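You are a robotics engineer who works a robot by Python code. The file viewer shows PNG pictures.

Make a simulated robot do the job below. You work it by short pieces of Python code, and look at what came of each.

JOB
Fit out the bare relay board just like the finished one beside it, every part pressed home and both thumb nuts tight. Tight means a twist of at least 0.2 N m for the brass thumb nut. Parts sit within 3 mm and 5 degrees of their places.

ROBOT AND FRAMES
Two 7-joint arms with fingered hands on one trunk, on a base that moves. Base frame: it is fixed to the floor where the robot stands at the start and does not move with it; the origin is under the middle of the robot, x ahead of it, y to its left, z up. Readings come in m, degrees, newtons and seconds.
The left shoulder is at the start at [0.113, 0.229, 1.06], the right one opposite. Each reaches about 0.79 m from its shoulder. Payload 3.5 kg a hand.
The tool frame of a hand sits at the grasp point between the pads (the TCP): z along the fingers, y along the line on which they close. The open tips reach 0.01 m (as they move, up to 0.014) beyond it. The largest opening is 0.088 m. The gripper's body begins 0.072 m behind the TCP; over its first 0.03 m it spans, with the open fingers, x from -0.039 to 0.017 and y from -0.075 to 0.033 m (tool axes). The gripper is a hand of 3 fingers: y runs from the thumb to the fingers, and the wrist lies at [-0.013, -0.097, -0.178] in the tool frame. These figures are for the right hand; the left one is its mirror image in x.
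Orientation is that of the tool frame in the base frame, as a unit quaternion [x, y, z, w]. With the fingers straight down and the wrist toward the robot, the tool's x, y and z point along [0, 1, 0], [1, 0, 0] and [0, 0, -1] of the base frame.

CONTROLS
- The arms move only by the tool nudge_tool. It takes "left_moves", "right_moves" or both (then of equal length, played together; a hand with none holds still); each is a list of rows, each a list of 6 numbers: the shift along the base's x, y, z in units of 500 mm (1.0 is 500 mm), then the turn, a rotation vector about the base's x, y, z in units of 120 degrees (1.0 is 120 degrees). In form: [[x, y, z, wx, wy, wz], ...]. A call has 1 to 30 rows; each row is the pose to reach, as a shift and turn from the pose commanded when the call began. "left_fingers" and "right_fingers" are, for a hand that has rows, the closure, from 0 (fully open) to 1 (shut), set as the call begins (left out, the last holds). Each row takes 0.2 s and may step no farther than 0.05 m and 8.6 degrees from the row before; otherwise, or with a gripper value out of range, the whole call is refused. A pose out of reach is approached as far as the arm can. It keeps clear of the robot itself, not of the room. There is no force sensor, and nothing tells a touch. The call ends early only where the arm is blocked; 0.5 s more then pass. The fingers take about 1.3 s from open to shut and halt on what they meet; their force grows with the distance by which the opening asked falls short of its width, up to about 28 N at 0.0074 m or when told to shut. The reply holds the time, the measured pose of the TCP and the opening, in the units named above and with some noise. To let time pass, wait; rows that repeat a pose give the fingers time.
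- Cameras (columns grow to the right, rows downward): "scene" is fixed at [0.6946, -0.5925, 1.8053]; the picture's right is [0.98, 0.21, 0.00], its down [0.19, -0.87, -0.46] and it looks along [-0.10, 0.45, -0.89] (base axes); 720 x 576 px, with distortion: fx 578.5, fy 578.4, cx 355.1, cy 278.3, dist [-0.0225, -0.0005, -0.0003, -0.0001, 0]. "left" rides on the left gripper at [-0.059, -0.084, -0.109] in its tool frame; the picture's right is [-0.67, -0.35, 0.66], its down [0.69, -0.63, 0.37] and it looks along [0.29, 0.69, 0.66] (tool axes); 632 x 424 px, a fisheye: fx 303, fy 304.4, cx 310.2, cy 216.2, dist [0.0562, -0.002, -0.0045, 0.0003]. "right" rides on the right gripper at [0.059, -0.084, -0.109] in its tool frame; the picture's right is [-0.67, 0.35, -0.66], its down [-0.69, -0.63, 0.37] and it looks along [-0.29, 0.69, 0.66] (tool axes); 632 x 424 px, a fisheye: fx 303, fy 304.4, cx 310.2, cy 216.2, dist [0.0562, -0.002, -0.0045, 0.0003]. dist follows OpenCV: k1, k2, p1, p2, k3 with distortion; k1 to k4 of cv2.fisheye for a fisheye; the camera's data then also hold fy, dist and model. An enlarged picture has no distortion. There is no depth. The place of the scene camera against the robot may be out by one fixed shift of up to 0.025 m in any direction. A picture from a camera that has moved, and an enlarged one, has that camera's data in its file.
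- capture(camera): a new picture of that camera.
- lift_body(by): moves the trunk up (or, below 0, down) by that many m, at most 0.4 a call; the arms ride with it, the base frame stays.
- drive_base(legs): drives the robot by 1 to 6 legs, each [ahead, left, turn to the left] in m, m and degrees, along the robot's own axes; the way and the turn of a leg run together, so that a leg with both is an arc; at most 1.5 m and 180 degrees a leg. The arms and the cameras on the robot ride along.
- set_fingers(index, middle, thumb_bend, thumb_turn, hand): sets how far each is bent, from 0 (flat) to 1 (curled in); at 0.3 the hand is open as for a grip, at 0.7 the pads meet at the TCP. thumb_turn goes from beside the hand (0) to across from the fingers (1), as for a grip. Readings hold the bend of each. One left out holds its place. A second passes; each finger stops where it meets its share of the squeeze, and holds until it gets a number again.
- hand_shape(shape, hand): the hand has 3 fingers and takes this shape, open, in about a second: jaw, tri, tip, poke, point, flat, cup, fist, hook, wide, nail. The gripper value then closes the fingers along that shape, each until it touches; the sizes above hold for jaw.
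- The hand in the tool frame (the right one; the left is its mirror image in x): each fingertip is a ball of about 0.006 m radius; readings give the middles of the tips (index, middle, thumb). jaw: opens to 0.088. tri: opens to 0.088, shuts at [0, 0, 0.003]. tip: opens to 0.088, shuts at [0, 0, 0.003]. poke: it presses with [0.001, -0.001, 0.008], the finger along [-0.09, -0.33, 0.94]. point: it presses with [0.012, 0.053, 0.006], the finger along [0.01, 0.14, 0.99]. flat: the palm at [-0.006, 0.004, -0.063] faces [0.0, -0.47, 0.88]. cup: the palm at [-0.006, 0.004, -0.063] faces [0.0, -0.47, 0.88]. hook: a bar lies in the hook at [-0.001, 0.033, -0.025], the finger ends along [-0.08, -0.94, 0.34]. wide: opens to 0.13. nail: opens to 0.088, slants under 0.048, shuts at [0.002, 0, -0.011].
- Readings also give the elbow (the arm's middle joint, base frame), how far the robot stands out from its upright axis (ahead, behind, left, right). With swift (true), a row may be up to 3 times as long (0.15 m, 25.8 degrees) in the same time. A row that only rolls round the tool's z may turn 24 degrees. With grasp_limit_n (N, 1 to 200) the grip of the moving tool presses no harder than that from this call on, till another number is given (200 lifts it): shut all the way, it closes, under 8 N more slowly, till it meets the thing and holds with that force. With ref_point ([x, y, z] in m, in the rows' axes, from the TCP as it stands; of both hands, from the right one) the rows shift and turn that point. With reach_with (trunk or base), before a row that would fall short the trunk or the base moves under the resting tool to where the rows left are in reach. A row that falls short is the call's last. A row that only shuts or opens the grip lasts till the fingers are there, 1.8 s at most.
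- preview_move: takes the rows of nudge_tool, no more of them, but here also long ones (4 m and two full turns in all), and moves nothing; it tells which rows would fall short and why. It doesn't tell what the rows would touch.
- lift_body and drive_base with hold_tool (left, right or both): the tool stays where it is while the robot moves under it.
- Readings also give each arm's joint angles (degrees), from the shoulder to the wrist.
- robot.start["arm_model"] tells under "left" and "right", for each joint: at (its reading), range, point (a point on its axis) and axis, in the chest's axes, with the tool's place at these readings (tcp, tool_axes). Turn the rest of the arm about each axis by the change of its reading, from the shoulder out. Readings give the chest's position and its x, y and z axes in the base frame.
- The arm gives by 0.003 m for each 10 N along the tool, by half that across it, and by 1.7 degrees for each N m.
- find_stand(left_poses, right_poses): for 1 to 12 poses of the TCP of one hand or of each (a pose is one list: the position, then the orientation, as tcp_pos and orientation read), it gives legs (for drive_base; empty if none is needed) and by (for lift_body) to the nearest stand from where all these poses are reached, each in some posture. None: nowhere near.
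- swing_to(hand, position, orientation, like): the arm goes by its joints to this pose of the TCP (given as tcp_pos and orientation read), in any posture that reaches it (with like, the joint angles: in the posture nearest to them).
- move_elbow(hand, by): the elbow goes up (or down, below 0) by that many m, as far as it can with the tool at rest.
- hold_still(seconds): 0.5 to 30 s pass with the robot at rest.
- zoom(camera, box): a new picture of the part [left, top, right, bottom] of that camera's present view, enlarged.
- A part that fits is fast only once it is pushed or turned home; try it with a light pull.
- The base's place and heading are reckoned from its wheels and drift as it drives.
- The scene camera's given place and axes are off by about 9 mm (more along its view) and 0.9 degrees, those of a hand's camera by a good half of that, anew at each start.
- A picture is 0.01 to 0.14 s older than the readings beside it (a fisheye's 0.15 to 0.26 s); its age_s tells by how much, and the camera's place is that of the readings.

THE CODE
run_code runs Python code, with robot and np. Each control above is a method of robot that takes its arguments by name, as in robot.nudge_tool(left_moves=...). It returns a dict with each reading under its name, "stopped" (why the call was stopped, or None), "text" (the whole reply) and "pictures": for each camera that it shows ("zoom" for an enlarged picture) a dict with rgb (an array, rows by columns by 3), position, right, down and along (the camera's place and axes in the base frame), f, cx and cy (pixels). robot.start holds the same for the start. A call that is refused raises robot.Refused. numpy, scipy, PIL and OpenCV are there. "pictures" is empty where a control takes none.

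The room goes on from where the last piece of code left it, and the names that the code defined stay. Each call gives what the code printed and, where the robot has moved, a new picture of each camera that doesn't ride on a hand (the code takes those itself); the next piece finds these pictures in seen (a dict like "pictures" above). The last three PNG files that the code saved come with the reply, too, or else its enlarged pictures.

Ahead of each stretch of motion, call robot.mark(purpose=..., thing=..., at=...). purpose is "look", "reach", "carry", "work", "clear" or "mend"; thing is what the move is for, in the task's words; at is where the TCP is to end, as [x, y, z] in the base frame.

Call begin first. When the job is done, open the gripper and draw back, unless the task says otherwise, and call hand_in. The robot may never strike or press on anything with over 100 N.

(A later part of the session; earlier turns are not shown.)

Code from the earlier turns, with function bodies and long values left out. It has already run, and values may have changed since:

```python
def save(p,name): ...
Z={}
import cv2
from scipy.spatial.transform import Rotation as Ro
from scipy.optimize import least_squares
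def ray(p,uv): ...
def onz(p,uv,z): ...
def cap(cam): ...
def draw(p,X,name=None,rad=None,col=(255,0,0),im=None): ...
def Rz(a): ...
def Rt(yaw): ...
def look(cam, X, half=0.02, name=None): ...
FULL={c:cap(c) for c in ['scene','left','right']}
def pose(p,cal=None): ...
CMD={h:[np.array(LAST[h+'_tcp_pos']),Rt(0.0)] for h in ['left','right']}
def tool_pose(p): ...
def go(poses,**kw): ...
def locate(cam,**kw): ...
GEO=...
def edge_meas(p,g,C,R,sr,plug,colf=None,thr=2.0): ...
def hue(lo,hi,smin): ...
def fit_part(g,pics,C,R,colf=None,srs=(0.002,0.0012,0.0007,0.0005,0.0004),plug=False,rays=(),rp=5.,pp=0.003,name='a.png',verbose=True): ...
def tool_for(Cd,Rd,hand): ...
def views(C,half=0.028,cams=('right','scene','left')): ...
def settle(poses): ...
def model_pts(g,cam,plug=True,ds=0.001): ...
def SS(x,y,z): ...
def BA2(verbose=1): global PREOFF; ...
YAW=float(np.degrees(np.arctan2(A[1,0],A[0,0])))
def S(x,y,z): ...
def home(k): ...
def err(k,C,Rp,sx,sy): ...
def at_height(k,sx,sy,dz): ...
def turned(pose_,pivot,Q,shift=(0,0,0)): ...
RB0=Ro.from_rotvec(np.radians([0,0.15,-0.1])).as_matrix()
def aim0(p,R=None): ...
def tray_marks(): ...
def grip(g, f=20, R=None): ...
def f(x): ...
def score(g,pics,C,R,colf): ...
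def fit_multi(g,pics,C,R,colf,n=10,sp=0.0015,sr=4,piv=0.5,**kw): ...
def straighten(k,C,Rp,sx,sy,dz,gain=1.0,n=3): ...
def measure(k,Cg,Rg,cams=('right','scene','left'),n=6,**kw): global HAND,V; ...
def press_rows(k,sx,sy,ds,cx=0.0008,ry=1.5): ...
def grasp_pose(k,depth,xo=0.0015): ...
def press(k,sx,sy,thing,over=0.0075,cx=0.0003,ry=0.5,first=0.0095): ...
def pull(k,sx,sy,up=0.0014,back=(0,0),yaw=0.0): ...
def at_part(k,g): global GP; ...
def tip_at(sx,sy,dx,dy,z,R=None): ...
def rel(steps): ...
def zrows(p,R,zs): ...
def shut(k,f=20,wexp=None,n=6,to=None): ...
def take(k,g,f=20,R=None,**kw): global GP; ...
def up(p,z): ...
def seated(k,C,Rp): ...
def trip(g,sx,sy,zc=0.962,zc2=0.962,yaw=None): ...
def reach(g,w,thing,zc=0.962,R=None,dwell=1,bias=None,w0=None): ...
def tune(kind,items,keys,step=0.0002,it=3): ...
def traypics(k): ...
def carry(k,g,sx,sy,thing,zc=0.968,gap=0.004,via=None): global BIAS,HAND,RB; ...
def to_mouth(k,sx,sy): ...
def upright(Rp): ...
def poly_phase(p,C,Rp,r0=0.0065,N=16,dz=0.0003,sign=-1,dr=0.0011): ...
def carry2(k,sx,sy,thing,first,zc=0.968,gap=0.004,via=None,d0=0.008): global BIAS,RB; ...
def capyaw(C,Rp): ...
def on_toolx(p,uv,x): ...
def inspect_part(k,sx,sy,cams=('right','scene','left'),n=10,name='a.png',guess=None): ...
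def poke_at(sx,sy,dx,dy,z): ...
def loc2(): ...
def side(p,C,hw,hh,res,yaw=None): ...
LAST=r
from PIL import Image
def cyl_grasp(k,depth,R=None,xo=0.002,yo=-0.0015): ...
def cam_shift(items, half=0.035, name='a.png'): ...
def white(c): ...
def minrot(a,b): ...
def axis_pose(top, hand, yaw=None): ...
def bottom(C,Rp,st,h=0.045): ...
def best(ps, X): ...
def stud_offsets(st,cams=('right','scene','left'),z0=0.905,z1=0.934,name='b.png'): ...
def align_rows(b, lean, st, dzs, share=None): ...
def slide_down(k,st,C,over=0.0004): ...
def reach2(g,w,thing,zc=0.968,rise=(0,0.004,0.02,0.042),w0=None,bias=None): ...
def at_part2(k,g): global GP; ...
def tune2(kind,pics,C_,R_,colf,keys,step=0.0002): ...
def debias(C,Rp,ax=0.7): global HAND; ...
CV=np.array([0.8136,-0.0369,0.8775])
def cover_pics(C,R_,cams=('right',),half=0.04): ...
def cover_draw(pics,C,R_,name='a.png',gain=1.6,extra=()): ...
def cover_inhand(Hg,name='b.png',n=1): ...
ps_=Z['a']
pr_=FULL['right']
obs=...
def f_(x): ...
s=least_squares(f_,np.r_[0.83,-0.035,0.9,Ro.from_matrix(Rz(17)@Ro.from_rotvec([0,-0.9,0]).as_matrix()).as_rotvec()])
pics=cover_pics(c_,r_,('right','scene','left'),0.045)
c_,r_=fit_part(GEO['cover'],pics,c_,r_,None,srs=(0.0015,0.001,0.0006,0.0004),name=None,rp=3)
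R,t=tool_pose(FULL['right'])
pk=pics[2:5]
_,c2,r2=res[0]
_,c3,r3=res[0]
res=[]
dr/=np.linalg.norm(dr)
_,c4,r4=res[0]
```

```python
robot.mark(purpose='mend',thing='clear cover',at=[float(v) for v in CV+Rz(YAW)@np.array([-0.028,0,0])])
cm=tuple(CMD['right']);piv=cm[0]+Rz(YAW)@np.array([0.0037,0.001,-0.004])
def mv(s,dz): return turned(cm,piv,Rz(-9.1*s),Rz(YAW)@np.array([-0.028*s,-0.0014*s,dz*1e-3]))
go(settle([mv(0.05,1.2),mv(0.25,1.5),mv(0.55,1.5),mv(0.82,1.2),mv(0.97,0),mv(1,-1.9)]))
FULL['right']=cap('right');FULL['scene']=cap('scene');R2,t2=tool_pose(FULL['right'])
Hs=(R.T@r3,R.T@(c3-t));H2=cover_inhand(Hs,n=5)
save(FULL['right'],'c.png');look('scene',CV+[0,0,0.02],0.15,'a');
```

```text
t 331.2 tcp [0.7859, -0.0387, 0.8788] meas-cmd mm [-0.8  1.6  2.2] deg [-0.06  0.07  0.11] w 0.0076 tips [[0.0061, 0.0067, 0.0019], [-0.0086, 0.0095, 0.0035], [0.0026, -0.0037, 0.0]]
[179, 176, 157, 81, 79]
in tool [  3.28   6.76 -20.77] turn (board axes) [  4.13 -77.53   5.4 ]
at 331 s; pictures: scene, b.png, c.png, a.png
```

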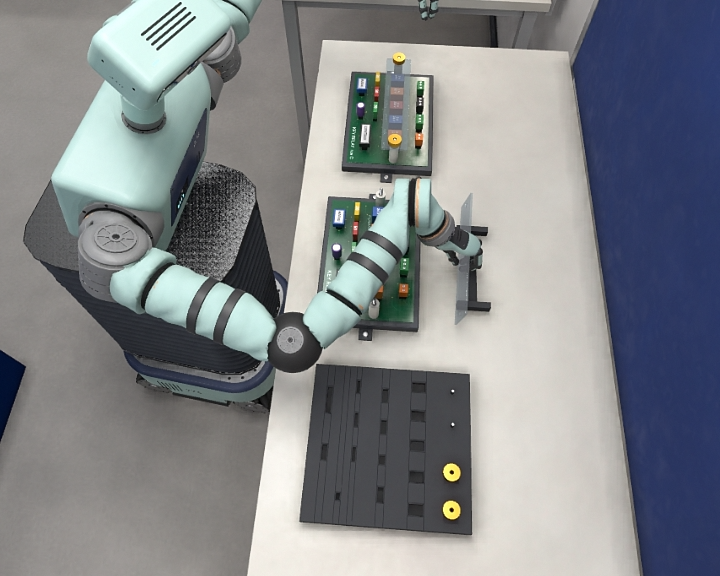

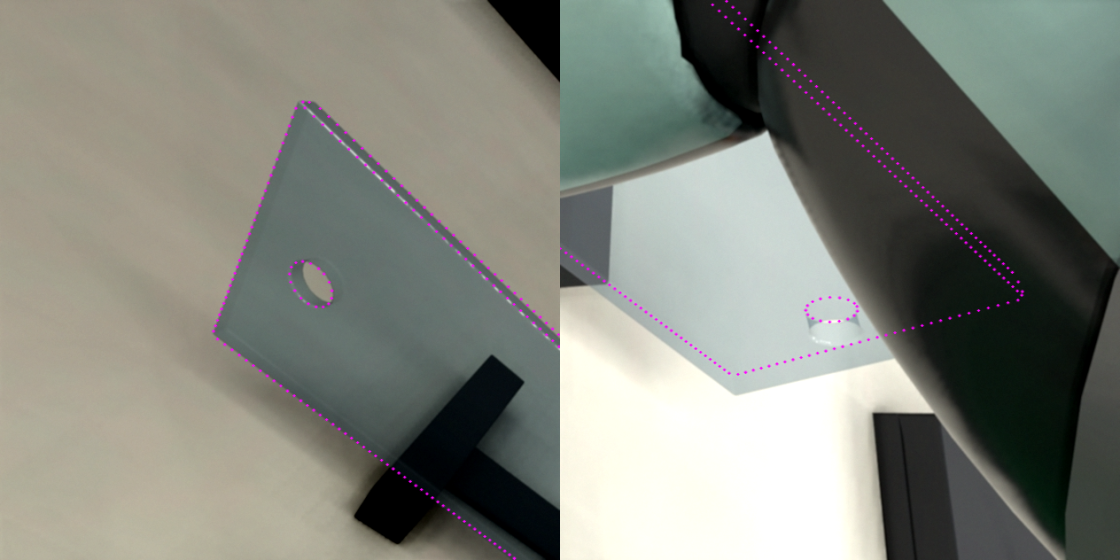

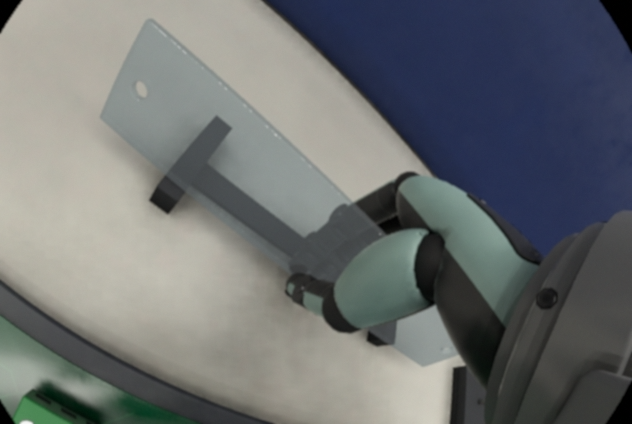

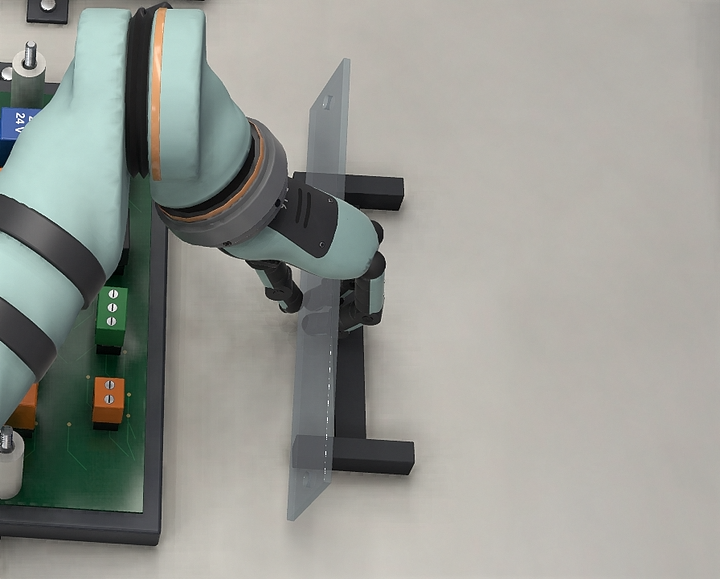

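```python
ps_=Z['a'];pr_=FULL['right']
obs=[(pr_,(100,118),(-0.026,0.125,0)),(pr_,(149,19),(0.026,0.125,0)),(pr_,(140,89),(0,0.113,0)),(pr_,(424,367),(-0.026,-0.125,0)),
     (ps_,(343,58),(0.026,0.125,0)),(ps_,(309,113),(-0.026,0.125,0)),(ps_,(323,481),(0.026,-0.125,0)),(ps_,(287,519),(-0.026,-0.125,0))]
s=least_squares(f_,np.r_[0.79,-0.035,0.9,Ro.from_matrix(Rz(4)@Ro.from_rotvec([0,-1.3,0]).as_matrix()).as_rotvec()])
c_=s.x[:3];r_=Ro.from_rotvec(s.x[3:]).as_matrix();print(c_,np.abs(s.fun).max())
def edge_report(c2,r2):
    print(c2,'yaw, pitch, roll',Ro.from_matrix(Rz(-YAW)@r2).as_euler('ZXY',degrees=True))
    for nm,X_ in(('lower edge B bar',(-0.026,0.075,-0.004)),('lower edge mid',(-0.026,0,-0.004)),('lower edge A bar',(-0.026,-0.075,-0.004)),('upper mid',(0.026,0,0))):
        print(nm,np.round(Rz(-YAW)@(c2+r2@np.array(X_)-up(CV,0.8735))*1000,1))
edge_report(c_,r_)
locate('left',half=0.06)
pics=cover_pics(c_,r_,('scene','right','left'),0.045)[:5]
c2,r2=fit_part(GEO['cover'],pics,c_,r_,None,srs=(0.0015,0.001,0.0006),name=None,rp=3);edge_report(c2,r2);cover_draw(pics[:2]+pics[4:],c2,r2,'a.png')
for nm,uv in(('A bar near end',(294,436)),('A bar far end',(414,442)),('B bar near',(294,172)),('B bar far',(404,178))): print(nm,np.round(Rz(-YAW)@(onz(ps_,uv,0.8735)-CV)*1000,1))
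```

```text
[ 0.7905 -0.0393  0.9022] 1.7535679891513833
[ 0.7905 -0.0393  0.9022] yaw, pitch, roll [ -3.3531  -0.1295 -79.1923]
lower edge B bar [-19.8  75.4   2.2]
lower edge mid [-24.2   0.5   2.4]
lower edge A bar [-28.6 -74.3   2.6]
upper mid [-18.3   0.3  54.2]
left 22 marks, corr mm [-0.38  1.39  1.58] deg [ 0.02  0.   -0.09] err 0.14 out 0 age 0.169
fit [ 0.7904 -0.0385  0.9018] rot [ -2.16 -78.85  -2.84] n [300, 276, 258, 119, 97] med 0.116
[ 0.7904 -0.0385  0.9018] yaw, pitch, roll [ -3.2913   0.1287 -78.8649]
lower edge B bar [-20.   76.4   2.2]
lower edge mid [-24.3   1.5   2. ]
lower edge A bar [-28.6 -73.4   1.9]
upper mid [-18.2   1.   53.8]
A bar near end [-31.2 -75.4  -4. ]
A bar far end [ 30.2 -74.5  -4. ]
B bar near [-29.8  85.7  -4. ]
B bar far [30.4 85.9 -4. ]
at 331 s; pictures: a.png
```

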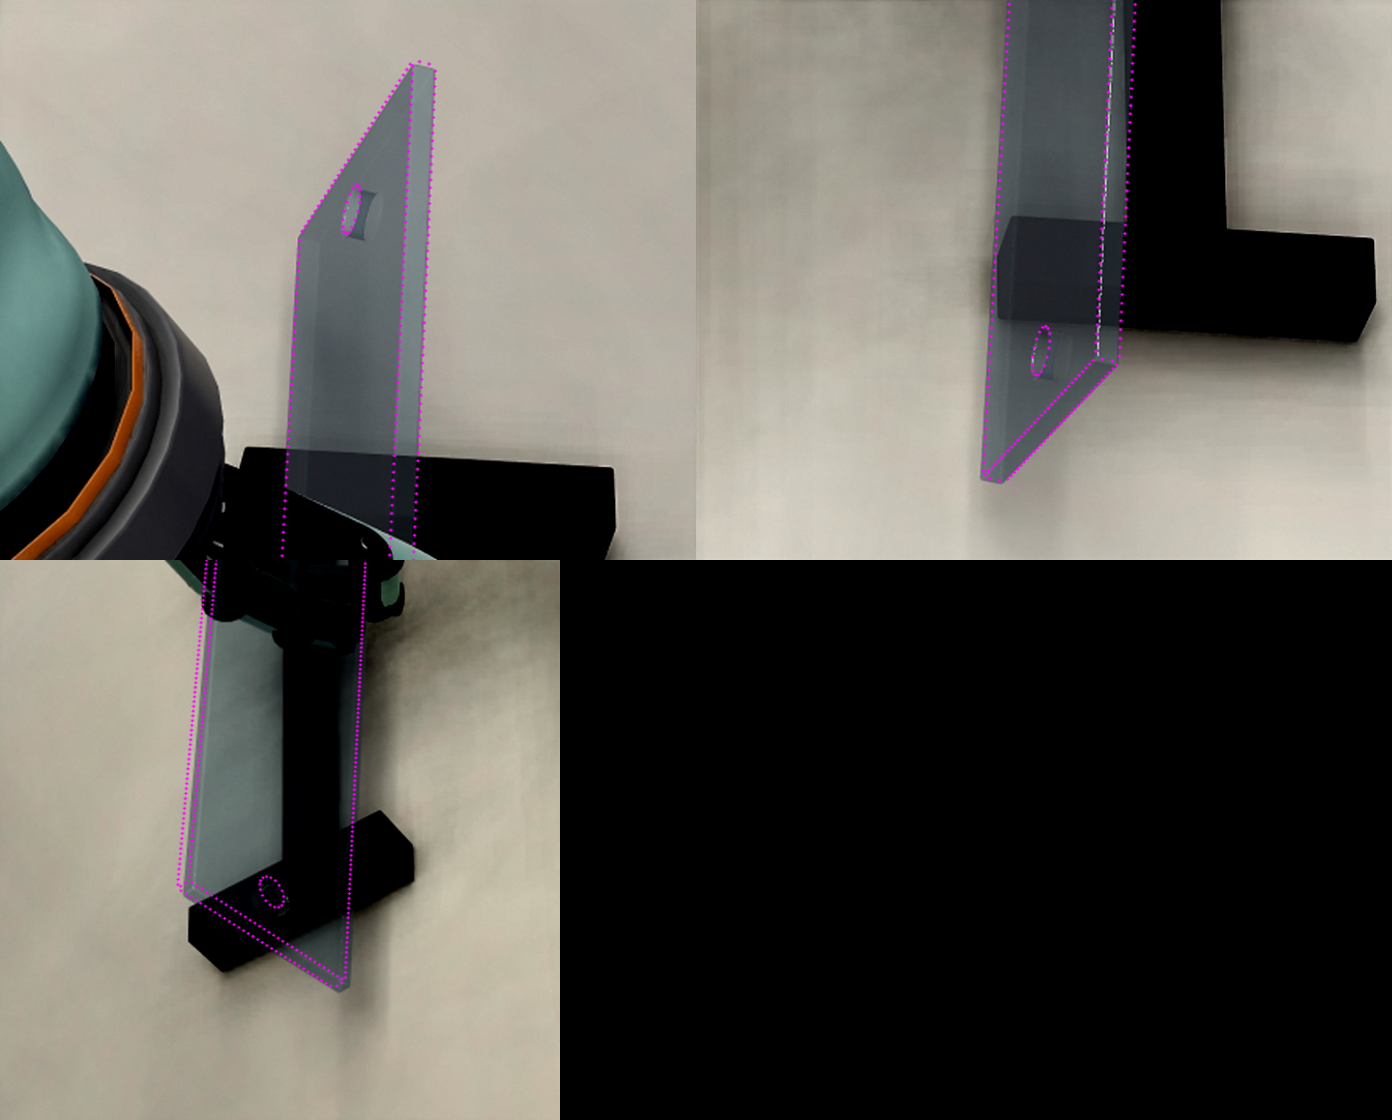

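```python
cm=tuple(CMD['right']);piv=cm[0]+Rz(YAW)@np.array([0.0037,0.001,-0.004])
def mv(s,dz): return turned(cm,piv,Rz(3.6*s),Rz(YAW)@np.array([0.0022*s,-0.0005*s,dz*1e-3]))
go(settle([mv(0.1,2.2),mv(0.6,2.4),mv(1,2.0),mv(1,0.8)]))
FULL['right']=cap('right');FULL['scene']=cap('scene');locate('left',half=0.06)
cg=c2+Rz(YAW)@[0.0022,-0.0005,0];rg=Rz(3.4)@r2
pics=cover_pics(cg,rg,('scene','right','left'),0.045)[:5];res=[]
for a_ in(-2,-1,0,1,2):
    c4,r4=fit_part(GEO['cover'],pics,cg,Rz(a_)@rg,None,srs=(0.002,0.0015,0.001,0.0006),name=None,rp=3,verbose=False);res.append((score(GEO['cover'],pics,c4,r4,None),c4,r4))
res.sort(key=lambda a:-a[0]);print([int(a[0]) for a in res]);_,c2,r2=res[0];edge_report(c2,r2);cover_draw(pics[:2]+pics[4:],c2,r2,'a.png')
```

```text
t 332.5 tcp [0.7883, -0.0409, 0.8795] meas-cmd mm [-0.7 -0.2  2.1] deg [-0.23  0.06  0.15] w 0.0077 tips [[0.0061, 0.0067, 0.0019], [-0.0095, 0.0082, 0.0013], [0.0026, -0.0037, 0.0]]
left 22 marks, corr mm [-0.99  1.69  1.44] deg [-0.   -0.06 -0.08] err 0.16 out 0 age 0.167
[507, 453, 300, 197, 135]
[ 0.7936 -0.0381  0.8995] yaw, pitch, roll [ -2.0837   0.1884 -79.1318]
lower edge B bar [-18.2  76.5  -0.1]
lower edge mid [-21.    1.5  -0.3]
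lower edge A bar [-23.7 -73.4  -0.5]
upper mid [-15.1   1.1  51.5]
at 333 s; pictures: scene, a.png
```

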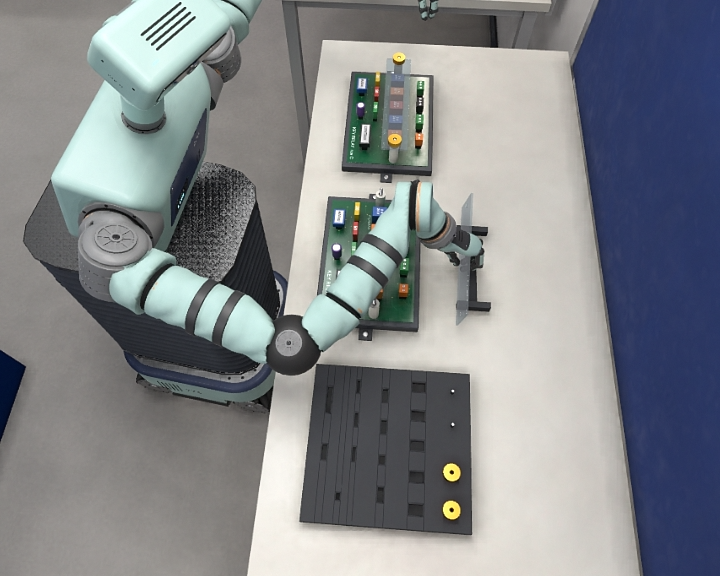

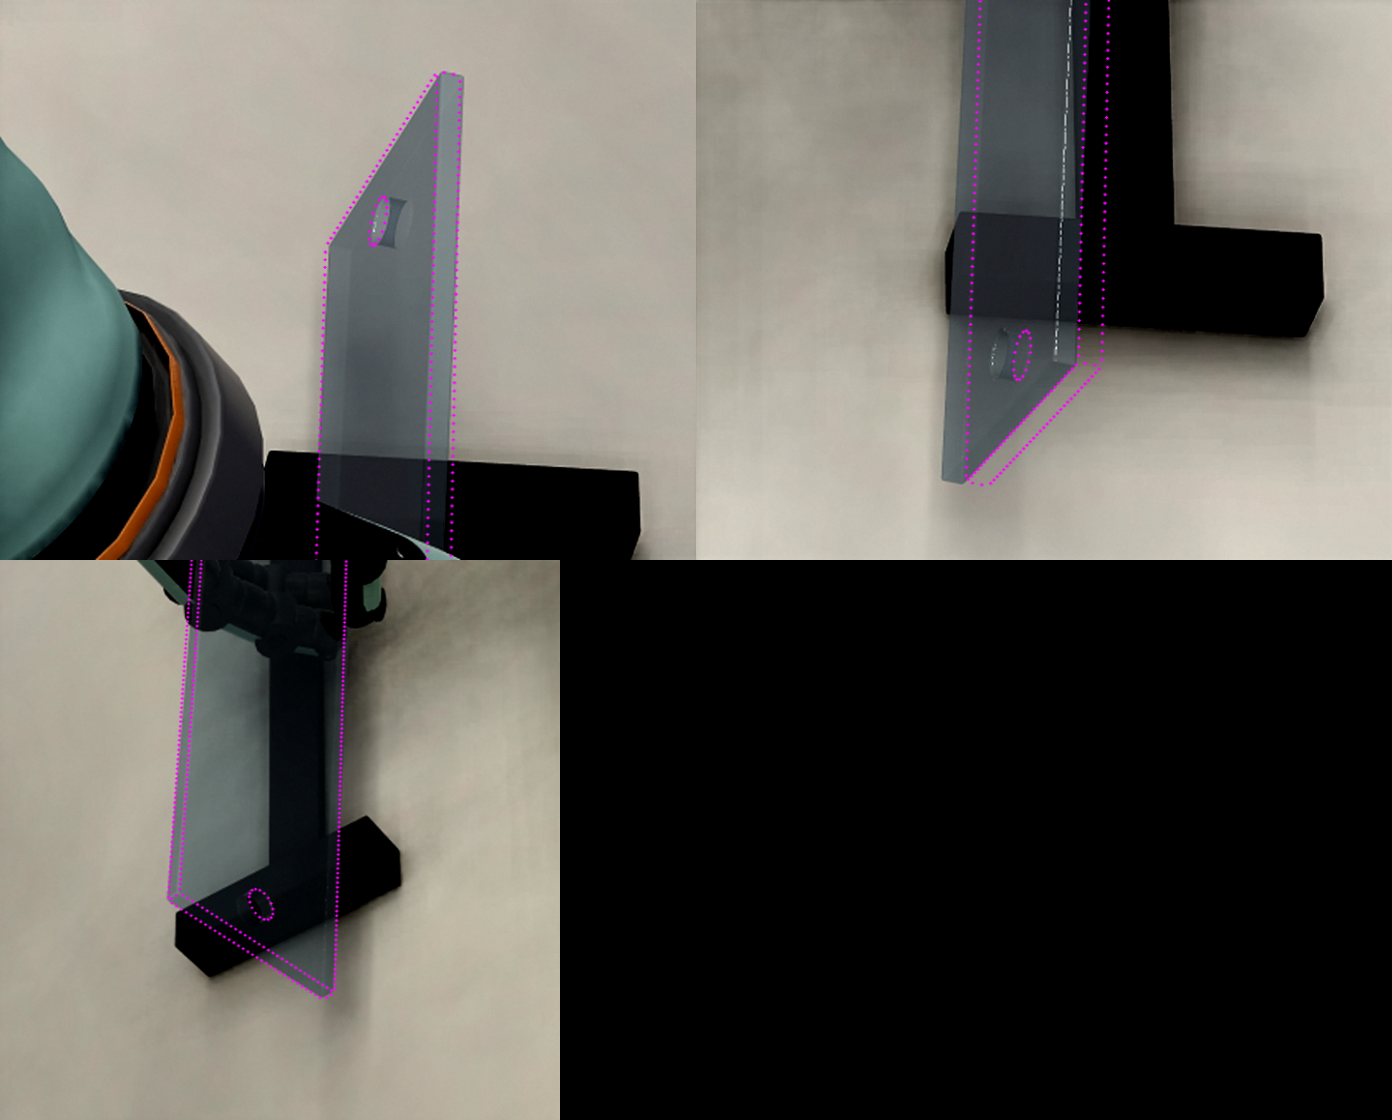

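```python
cm=tuple(CMD['right'])
def lay(dx,yaw): return turned(cm,cm[0],Rz(yaw),Rz(YAW)@np.array([dx*1e-3,0,0]))
go([lay(4,0.5),lay(11,1.5)],w=0.022)
save(cap('right'),'a.png')
go(settle([lay(16,2.0),lay(22,2.5)]),w=0.044)
FULL['right']=cap('right');FULL['scene']=cap('scene');save(FULL['right'],'b.png');look('scene',CV+[0,0,0.01],0.15,'c');
```

```text
t 333.4 tcp [0.8015, -0.039, 0.8778] meas-cmd mm [1.6 0.3 0.4] deg [-0.31  0.14 -0.05] w 0.0138 tips [[0.0056, 0.0114, 0.0026], [-0.0091, 0.0119, 0.0029], [0.0016, -0.008, 0.0015]]
t 334.4 tcp [0.8122, -0.0367, 0.8777] meas-cmd mm [1.3 1.2 0.3] deg [ 0.1  -0.09 -0.16] w 0.0423 tips [[0.0052, 0.0281, 0.0037], [-0.0092, 0.0275, 0.0025], [0.0008, -0.0282, 0.0025]]
at 334 s; pictures: scene, a.png, b.png, c.png
```

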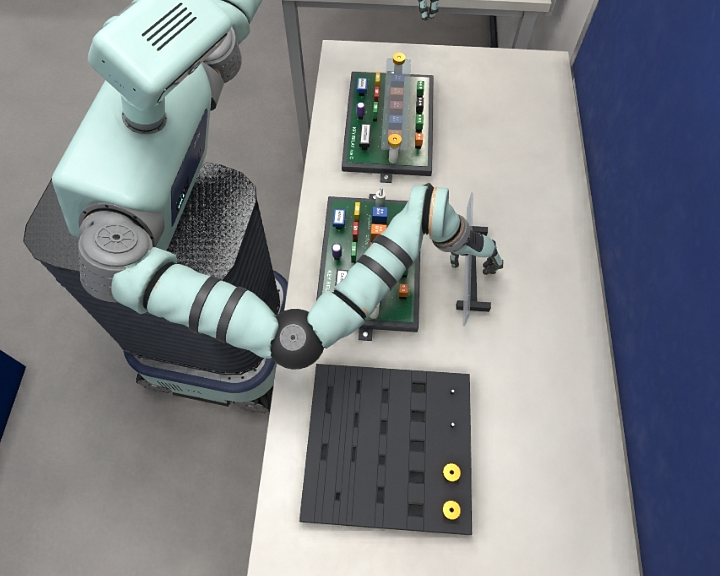

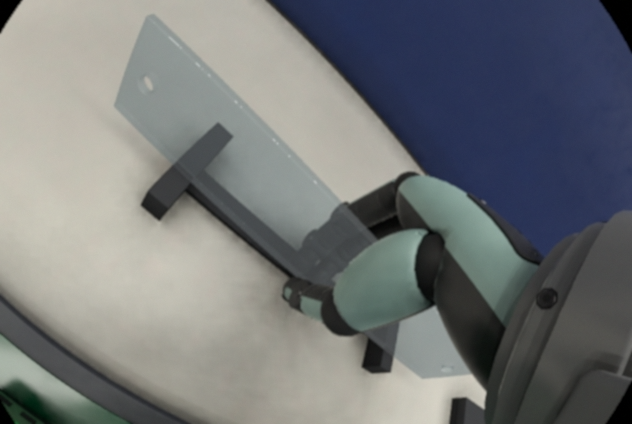

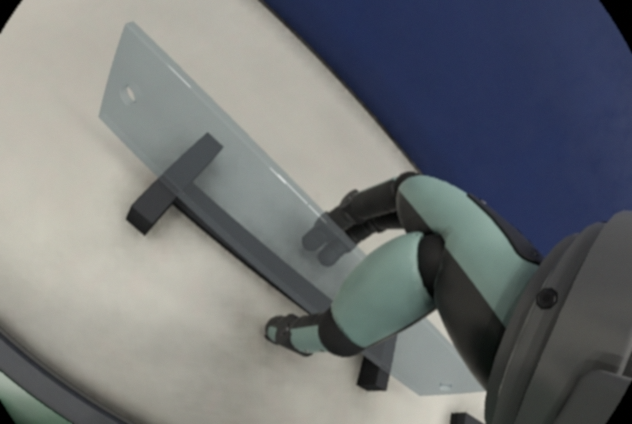

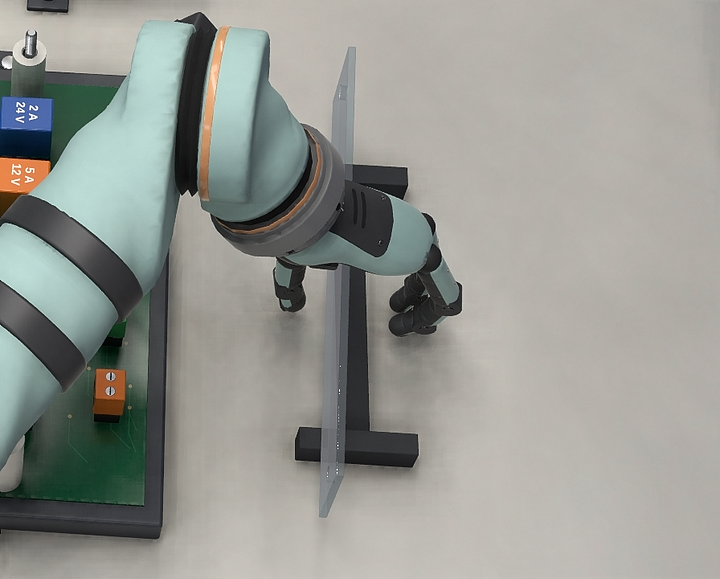

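```python
ps_=Z['c'];pr_=FULL['right'];locate('left',half=0.06)
obs=[(pr_,(99,116),(-0.026,0.125,0)),(pr_,(127,24),(0.026,0.125,0)),(pr_,(127,94),(0,0.113,0)),(pr_,(419,396),(-0.026,-0.125,0)),
     (ps_,(348,47),(0.026,0.125,0)),(ps_,(333,101),(-0.026,0.125,0)),(ps_,(335,476),(0.026,-0.125,0)),(ps_,(319,516),(-0.026,-0.125,0))]
s=least_squares(f_,np.r_[0.80,-0.035,0.9,Ro.from_matrix(Rz(4)@Ro.from_rotvec([0,-1.55,0]).as_matrix()).as_rotvec()])
c_=s.x[:3];r_=Ro.from_rotvec(s.x[3:]).as_matrix();print(np.abs(s.fun).max())
pics=cover_pics(c_,r_,('scene','right','left'),0.045)[:5]
c2,r2=fit_part(GEO['cover'],pics,c_,r_,None,srs=(0.0015,0.001,0.0006),name=None,rp=3);edge_report(c2,r2)
R,t=tool_pose(FULL['right']);print('tool',np.round(Rz(-YAW)@(t-up(CV,0.8735))*1000,1),np.degrees(Ro.from_matrix(R@Rt(YAW).T).as_rotvec()))
tp=np.array(LAST['right_fingertips'])
ims=[]
for cam,xt in(('scene',-0.009),('left',0.005)):
    Cm=t+R@np.array([xt,0,-0.02]);p=look(cam,Cm,0.07);im=side(p,Cm,0.06,0.045,0.00015,yaw=YAW-3)
    for q_ in tp: 
        v=Rz(-YAW+3)@(t+R@q_-Cm);cv2.circle(im,(int(400+v[0]/0.00015),int(300-v[2]/0.00015)),3,(255,0,0),-1)
    ims.append(im)
Image.fromarray(np.hstack(ims)).save('a.png')
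p=look('right',t+R@[0,0.03,-0.015],0.035);draw(p,t+tp@R.T,'b.png',0.006)
p=look('left',t+R@[0,0.0,-0.025],0.06);draw(p,t+tp@R.T,'c.png',0.006)
```

```text
left 22 marks, corr mm [-0.87  1.66  1.34] deg [ 0.02 -0.08 -0.09] err 0.18 out 0 age 0.163
1.1198480960583623
fit [ 0.7981 -0.0374  0.9001] rot [ -1.69 -89.73  -2.16] n [303, 308, 260, 156, 341] med 0.151
[ 0.7981 -0.0374  0.9001] yaw, pitch, roll [ -2.4531   0.2976 -89.7383]
lower edge B bar [-8.3 76.4  1. ]
lower edge mid [-11.6   1.5   0.6]
lower edge A bar [-14.8 -73.4   0.2]
upper mid [-15.3   1.4  52.6]
tool [-2.6 -0.   4.2] [ 0.1808 -0.0474 -2.9457]
at 334 s; pictures: a.png, b.png, c.png
```

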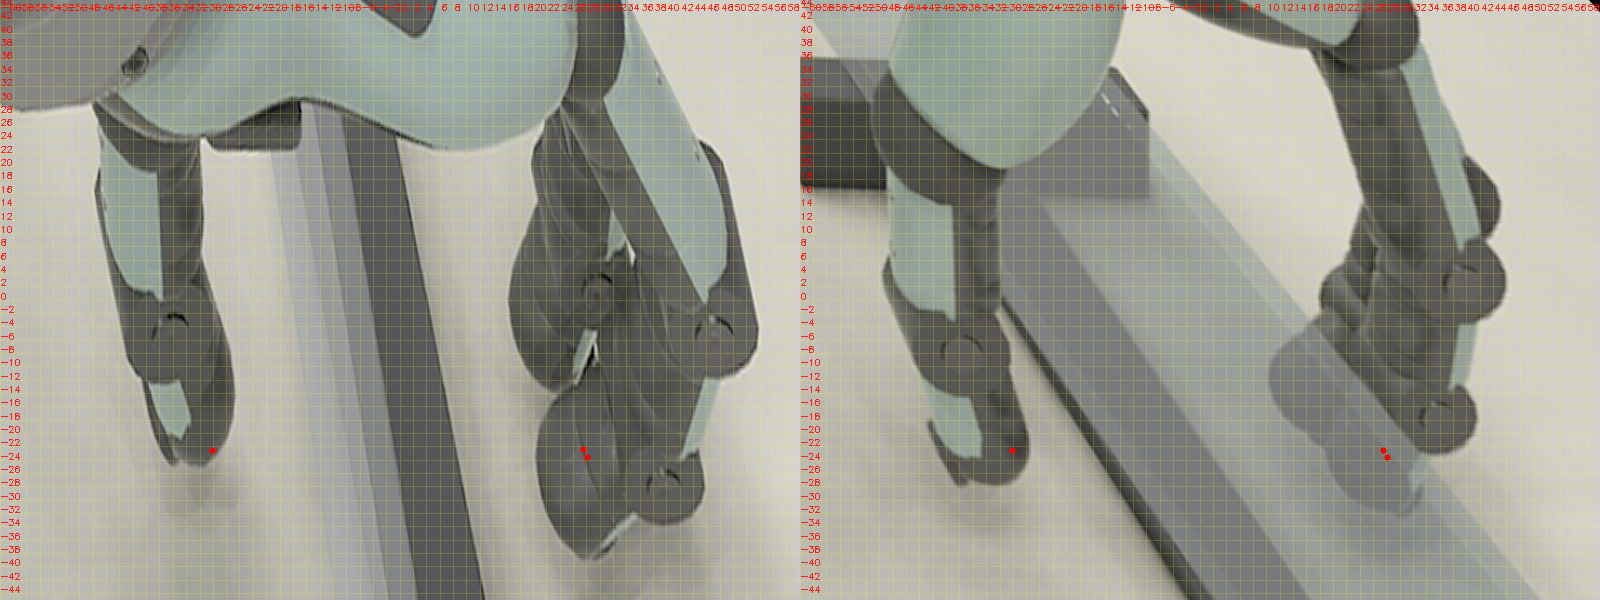

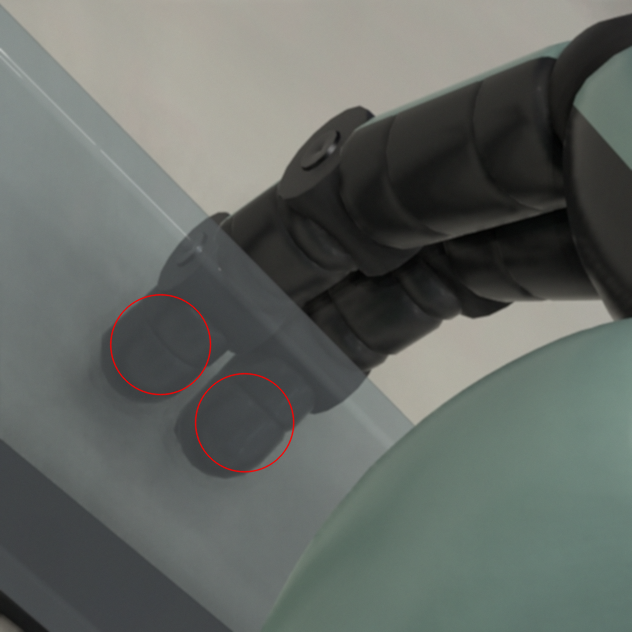

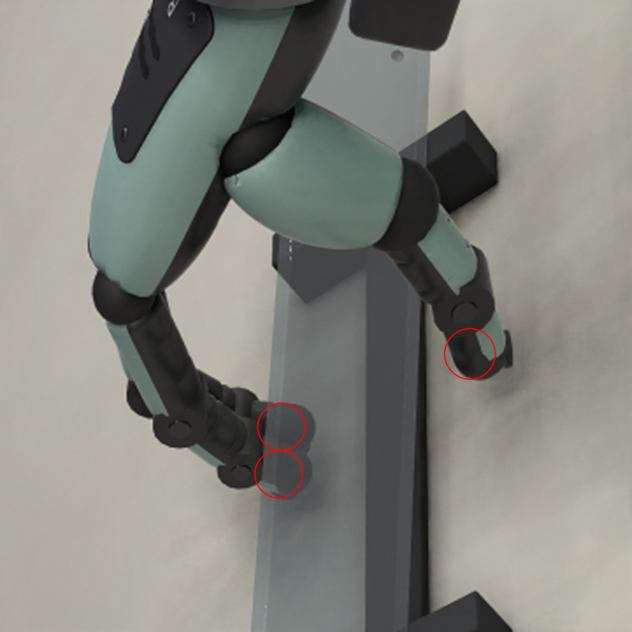

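```python
cm=tuple(CMD['right'])
def tip_(dx,ry,dz=0): return turned(cm,cm[0],Rz(YAW-2.5)@Ro.from_rotvec(np.radians([0,ry,0])).as_matrix()@Rz(-YAW+2.5),Rz(YAW)@np.array([dx*1e-3,0,dz*1e-3]))
go(settle([tip_(0.3,1.5,0.5),tip_(0.8,3.5,1),tip_(1.2,5.5,1),tip_(1.5,7,1),tip_(1.5,7,1)]),w=0.030)
FULL['right']=cap('right');FULL['scene']=cap('scene');save(FULL['right'],'b.png');look('scene',CV+[0,0,0.01],0.15,'c');look('left',CV+[0,0,0.02],0.08,'a');
```

```text
t 336.1 tcp [0.8119, -0.037, 0.8782] meas-cmd mm [-0.4  0.7 -0.2] deg [ 0.09 -0.11 -0.16] w 0.0309 tips [[0.0057, 0.0207, 0.0026], [-0.0094, 0.0205, 0.0024], [0.0007, -0.0224, 0.0024]]
at 336 s; pictures: scene, b.png, c.png, a.png
```

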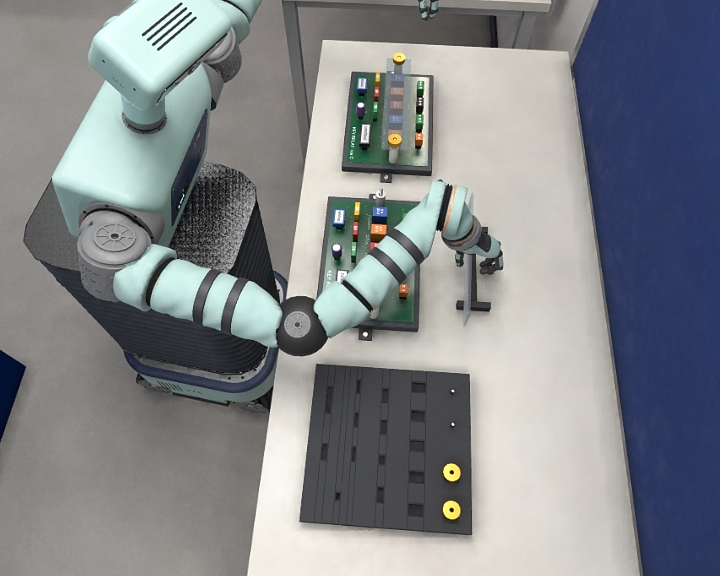

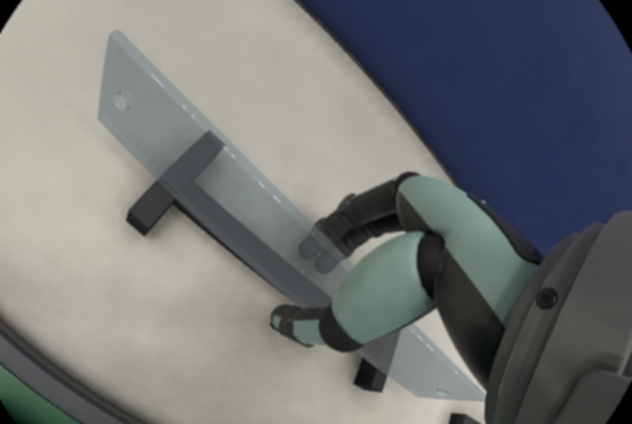

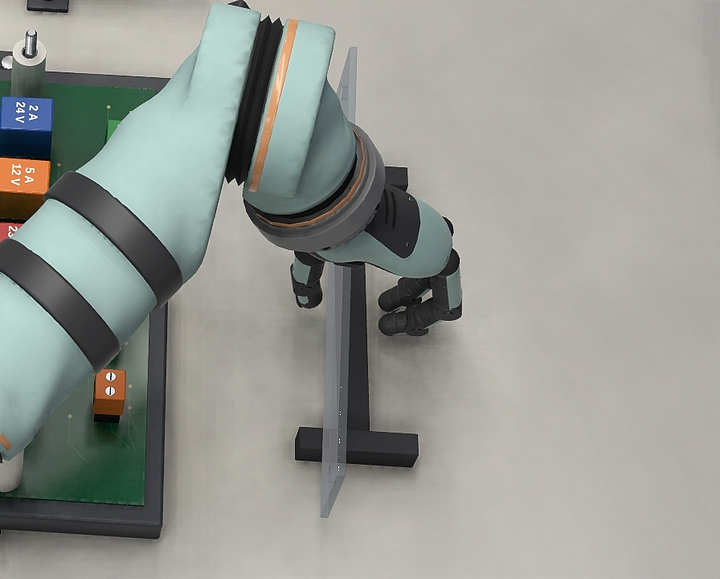

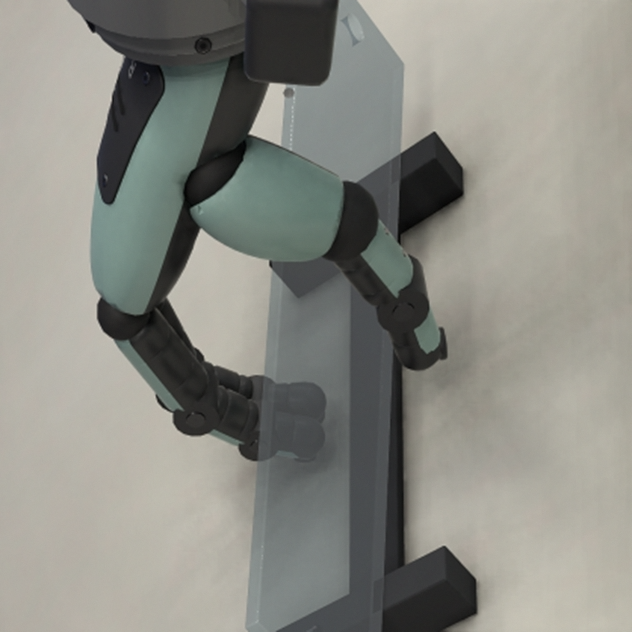

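```python
go(settle([tip_(2.5,9,1.3),tip_(3.3,11,1.6),tip_(4,13,2),tip_(4,13,2)]))
FULL['right']=cap('right');FULL['scene']=cap('scene');save(FULL['right'],'b.png');look('scene',CV+[0,0,0.01],0.15,'c');look('left',CV+[0,0,0.02],0.08,'a');
```

```text
t 337.4 tcp [0.8153, -0.0369, 0.8798] meas-cmd mm [0.5 0.5 0.4] deg [-0.13  0.07 -0.03] w 0.0309 tips [[0.0057, 0.0207, 0.0026], [-0.0094, 0.0205, 0.0024], [0.0007, -0.0224, 0.0024]]
at 337 s; pictures: scene, b.png, c.png, a.png
```

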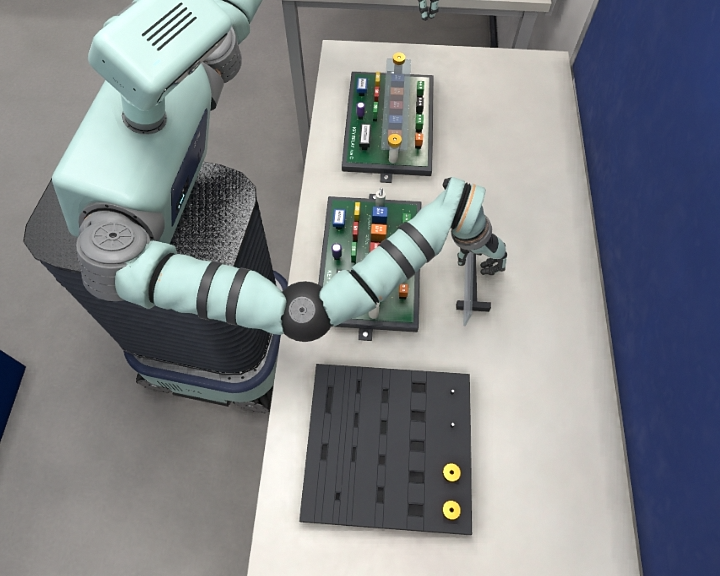

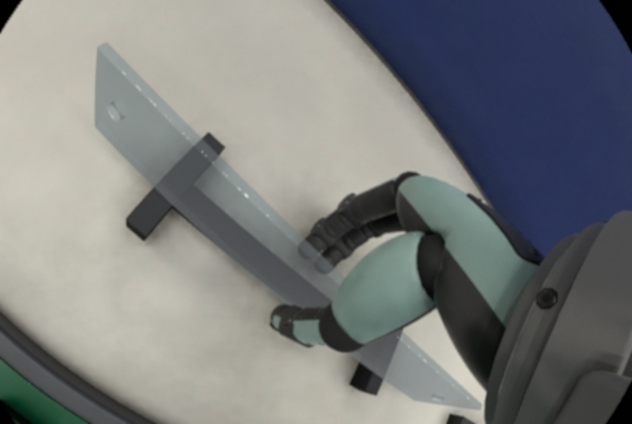

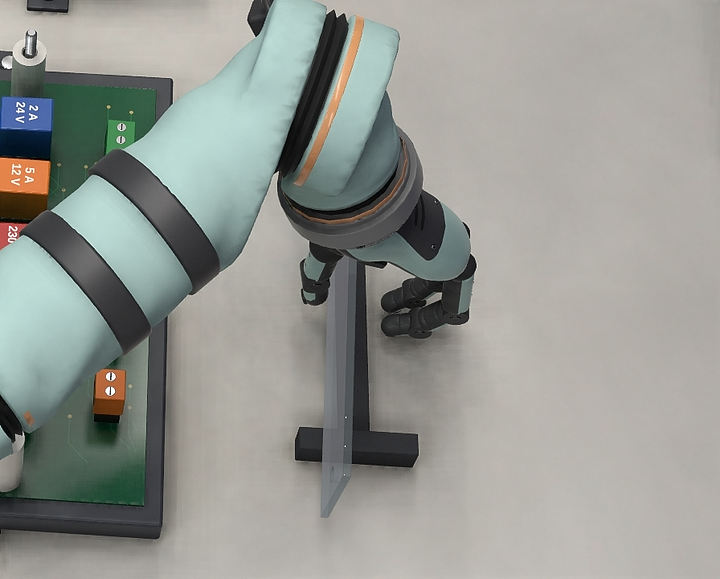

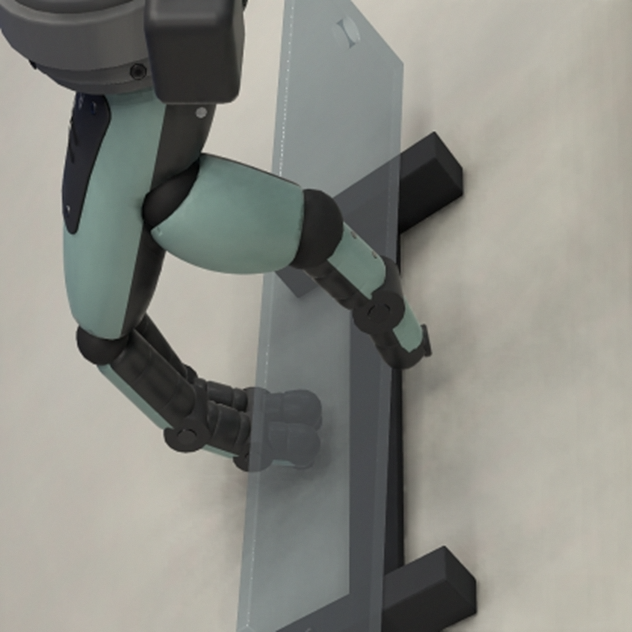

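```python
go(settle([tip_(6,13.5,2),tip_(8,14,2),tip_(8,14,2)]))
FULL['right']=cap('right');FULL['scene']=cap('scene');save(FULL['right'],'b.png');look('scene',CV+[0,0,0.01],0.15,'c');look('left',CV+[0,0,0.02],0.08,'a');
```

```text
t 338.5 tcp [0.82, -0.0365, 0.8788] meas-cmd mm [ 1.2  0.4 -0.6] deg [-0.24  0.05 -0.01] w 0.0309 tips [[0.0057, 0.0207, 0.0026], [-0.0094, 0.0205, 0.0024], [0.0007, -0.0224, 0.0024]]
at 339 s; pictures: scene, b.png, c.png, a.png
```

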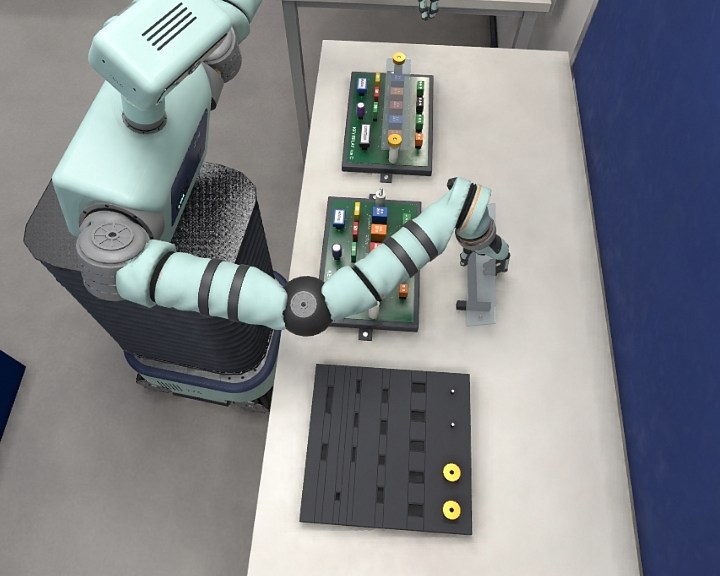

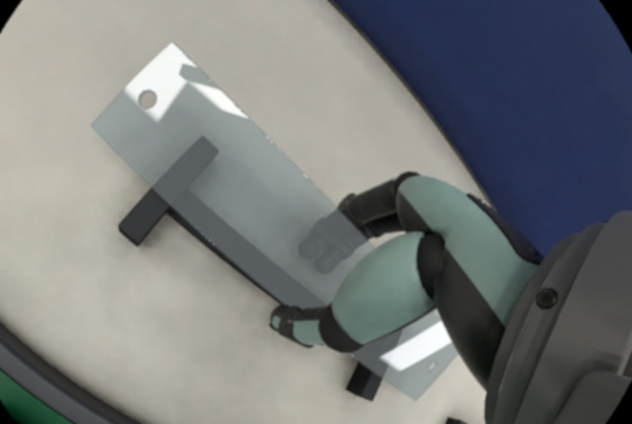

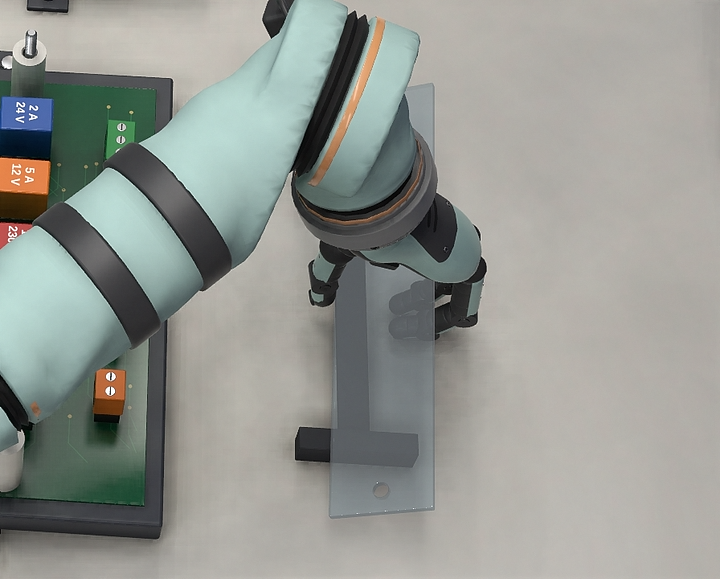

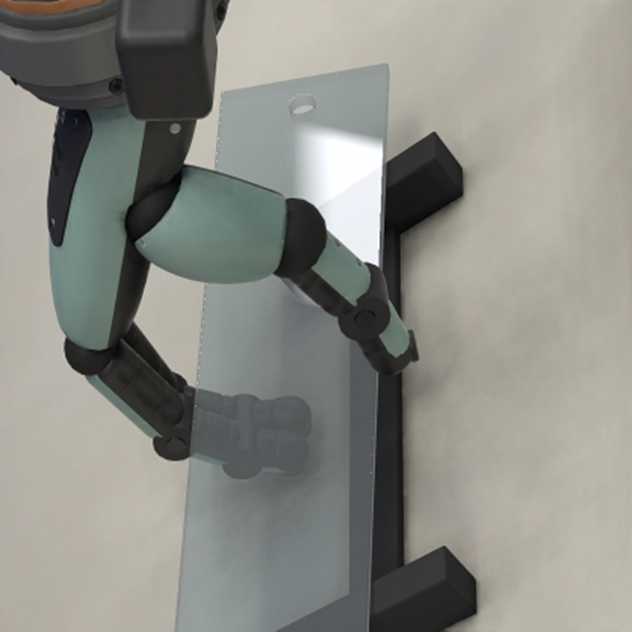

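```python
cm2=tuple(CMD['right']);print(Rz(-YAW)@(cm2[0]-up(CV,0.8735))*1000)
def cov_R(yaw,roll): return Rz(YAW+yaw)@Ro.from_rotvec(np.radians([0,roll,0])).as_matrix()@Rz(-YAW-yaw)@Rt(YAW+yaw)
def cov_pose(x,y,z,yaw,roll): return (up(CV,z)+Rz(YAW)@np.array([x*1e-3,y*1e-3,0]),RB0.T@cov_R(yaw,roll))
ps=[cov_pose(5,0.5,0.8792,-3,11),cov_pose(5.5,0.6,0.8788,-2.8,7),cov_pose(7.5,0.8,0.8784,-2.6,3.5),cov_pose(11,1.2,0.878,-2.4,0.5),cov_pose(14.5,1.6,0.878,-2.2,-2),cov_pose(17,2,0.878,-2,-3.5)]
go(settle(ps),w=0.068)
FULL['right']=cap('right');FULL['scene']=cap('scene');locate('left',half=0.06)
cg=CV+Rz(YAW)@[0.016,0.0015,0];res=[];pics=cover_pics(cg,Rz(YAW-2),('right',))
for a_ in(-3.5,-2.5,-1.5,-0.5):
    for dx in(-0.003,0,0.003):
        c4,r4=fit_part(GEO['cover'],pics,cg+[dx,0,0],Rz(YAW+a_),None,srs=(0.003,0.002,0.0015,0.001,0.0006,0.0004),name=None,rp=1,verbose=False);res.append((score(GEO['cover'],pics,c4,r4,None),c4,r4))
res.sort(key=lambda a:-a[0]);print([int(a[0]) for a in res]);_,c2,r2=res[0];edge_report(c2,r2);cover_draw(pics,c2,r2,'a.png')
save(FULL['right'],'b.png');look('scene',CV+[0,0,0.01],0.15,'c');
```

```text
[ 5.1519 -0.6349  5.9   ]
t 340.2 tcp [0.8307, -0.0338, 0.8785] meas-cmd mm [ 0.5 -1.1  0.5] deg [0.08 0.   0.23] w 0.0686 tips [[0.0045, 0.0403, 0.0024], [-0.0087, 0.0401, 0.0029], [-0.0001, -0.0409, 0.0022]]
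left 22 marks, corr mm [-0.96  1.51  1.19] deg [-0.01 -0.05 -0.08] err 0.15 out 0 age 0.184
[446, 323, 283, 283, 283, 283, 283, 282, 187, 121, 118, 85]
[ 0.8196 -0.0339  0.8796] yaw, pitch, roll [ 1.8608 -0.0519  0.3907]
lower edge B bar [-22.2  76.3   2.2]
lower edge mid [-19.7   1.4   2.3]
lower edge A bar [-17.3 -73.6   2.4]
upper mid [32.3  3.1  5.9]
at 340 s; pictures: scene, a.png, b.png, c.png
```

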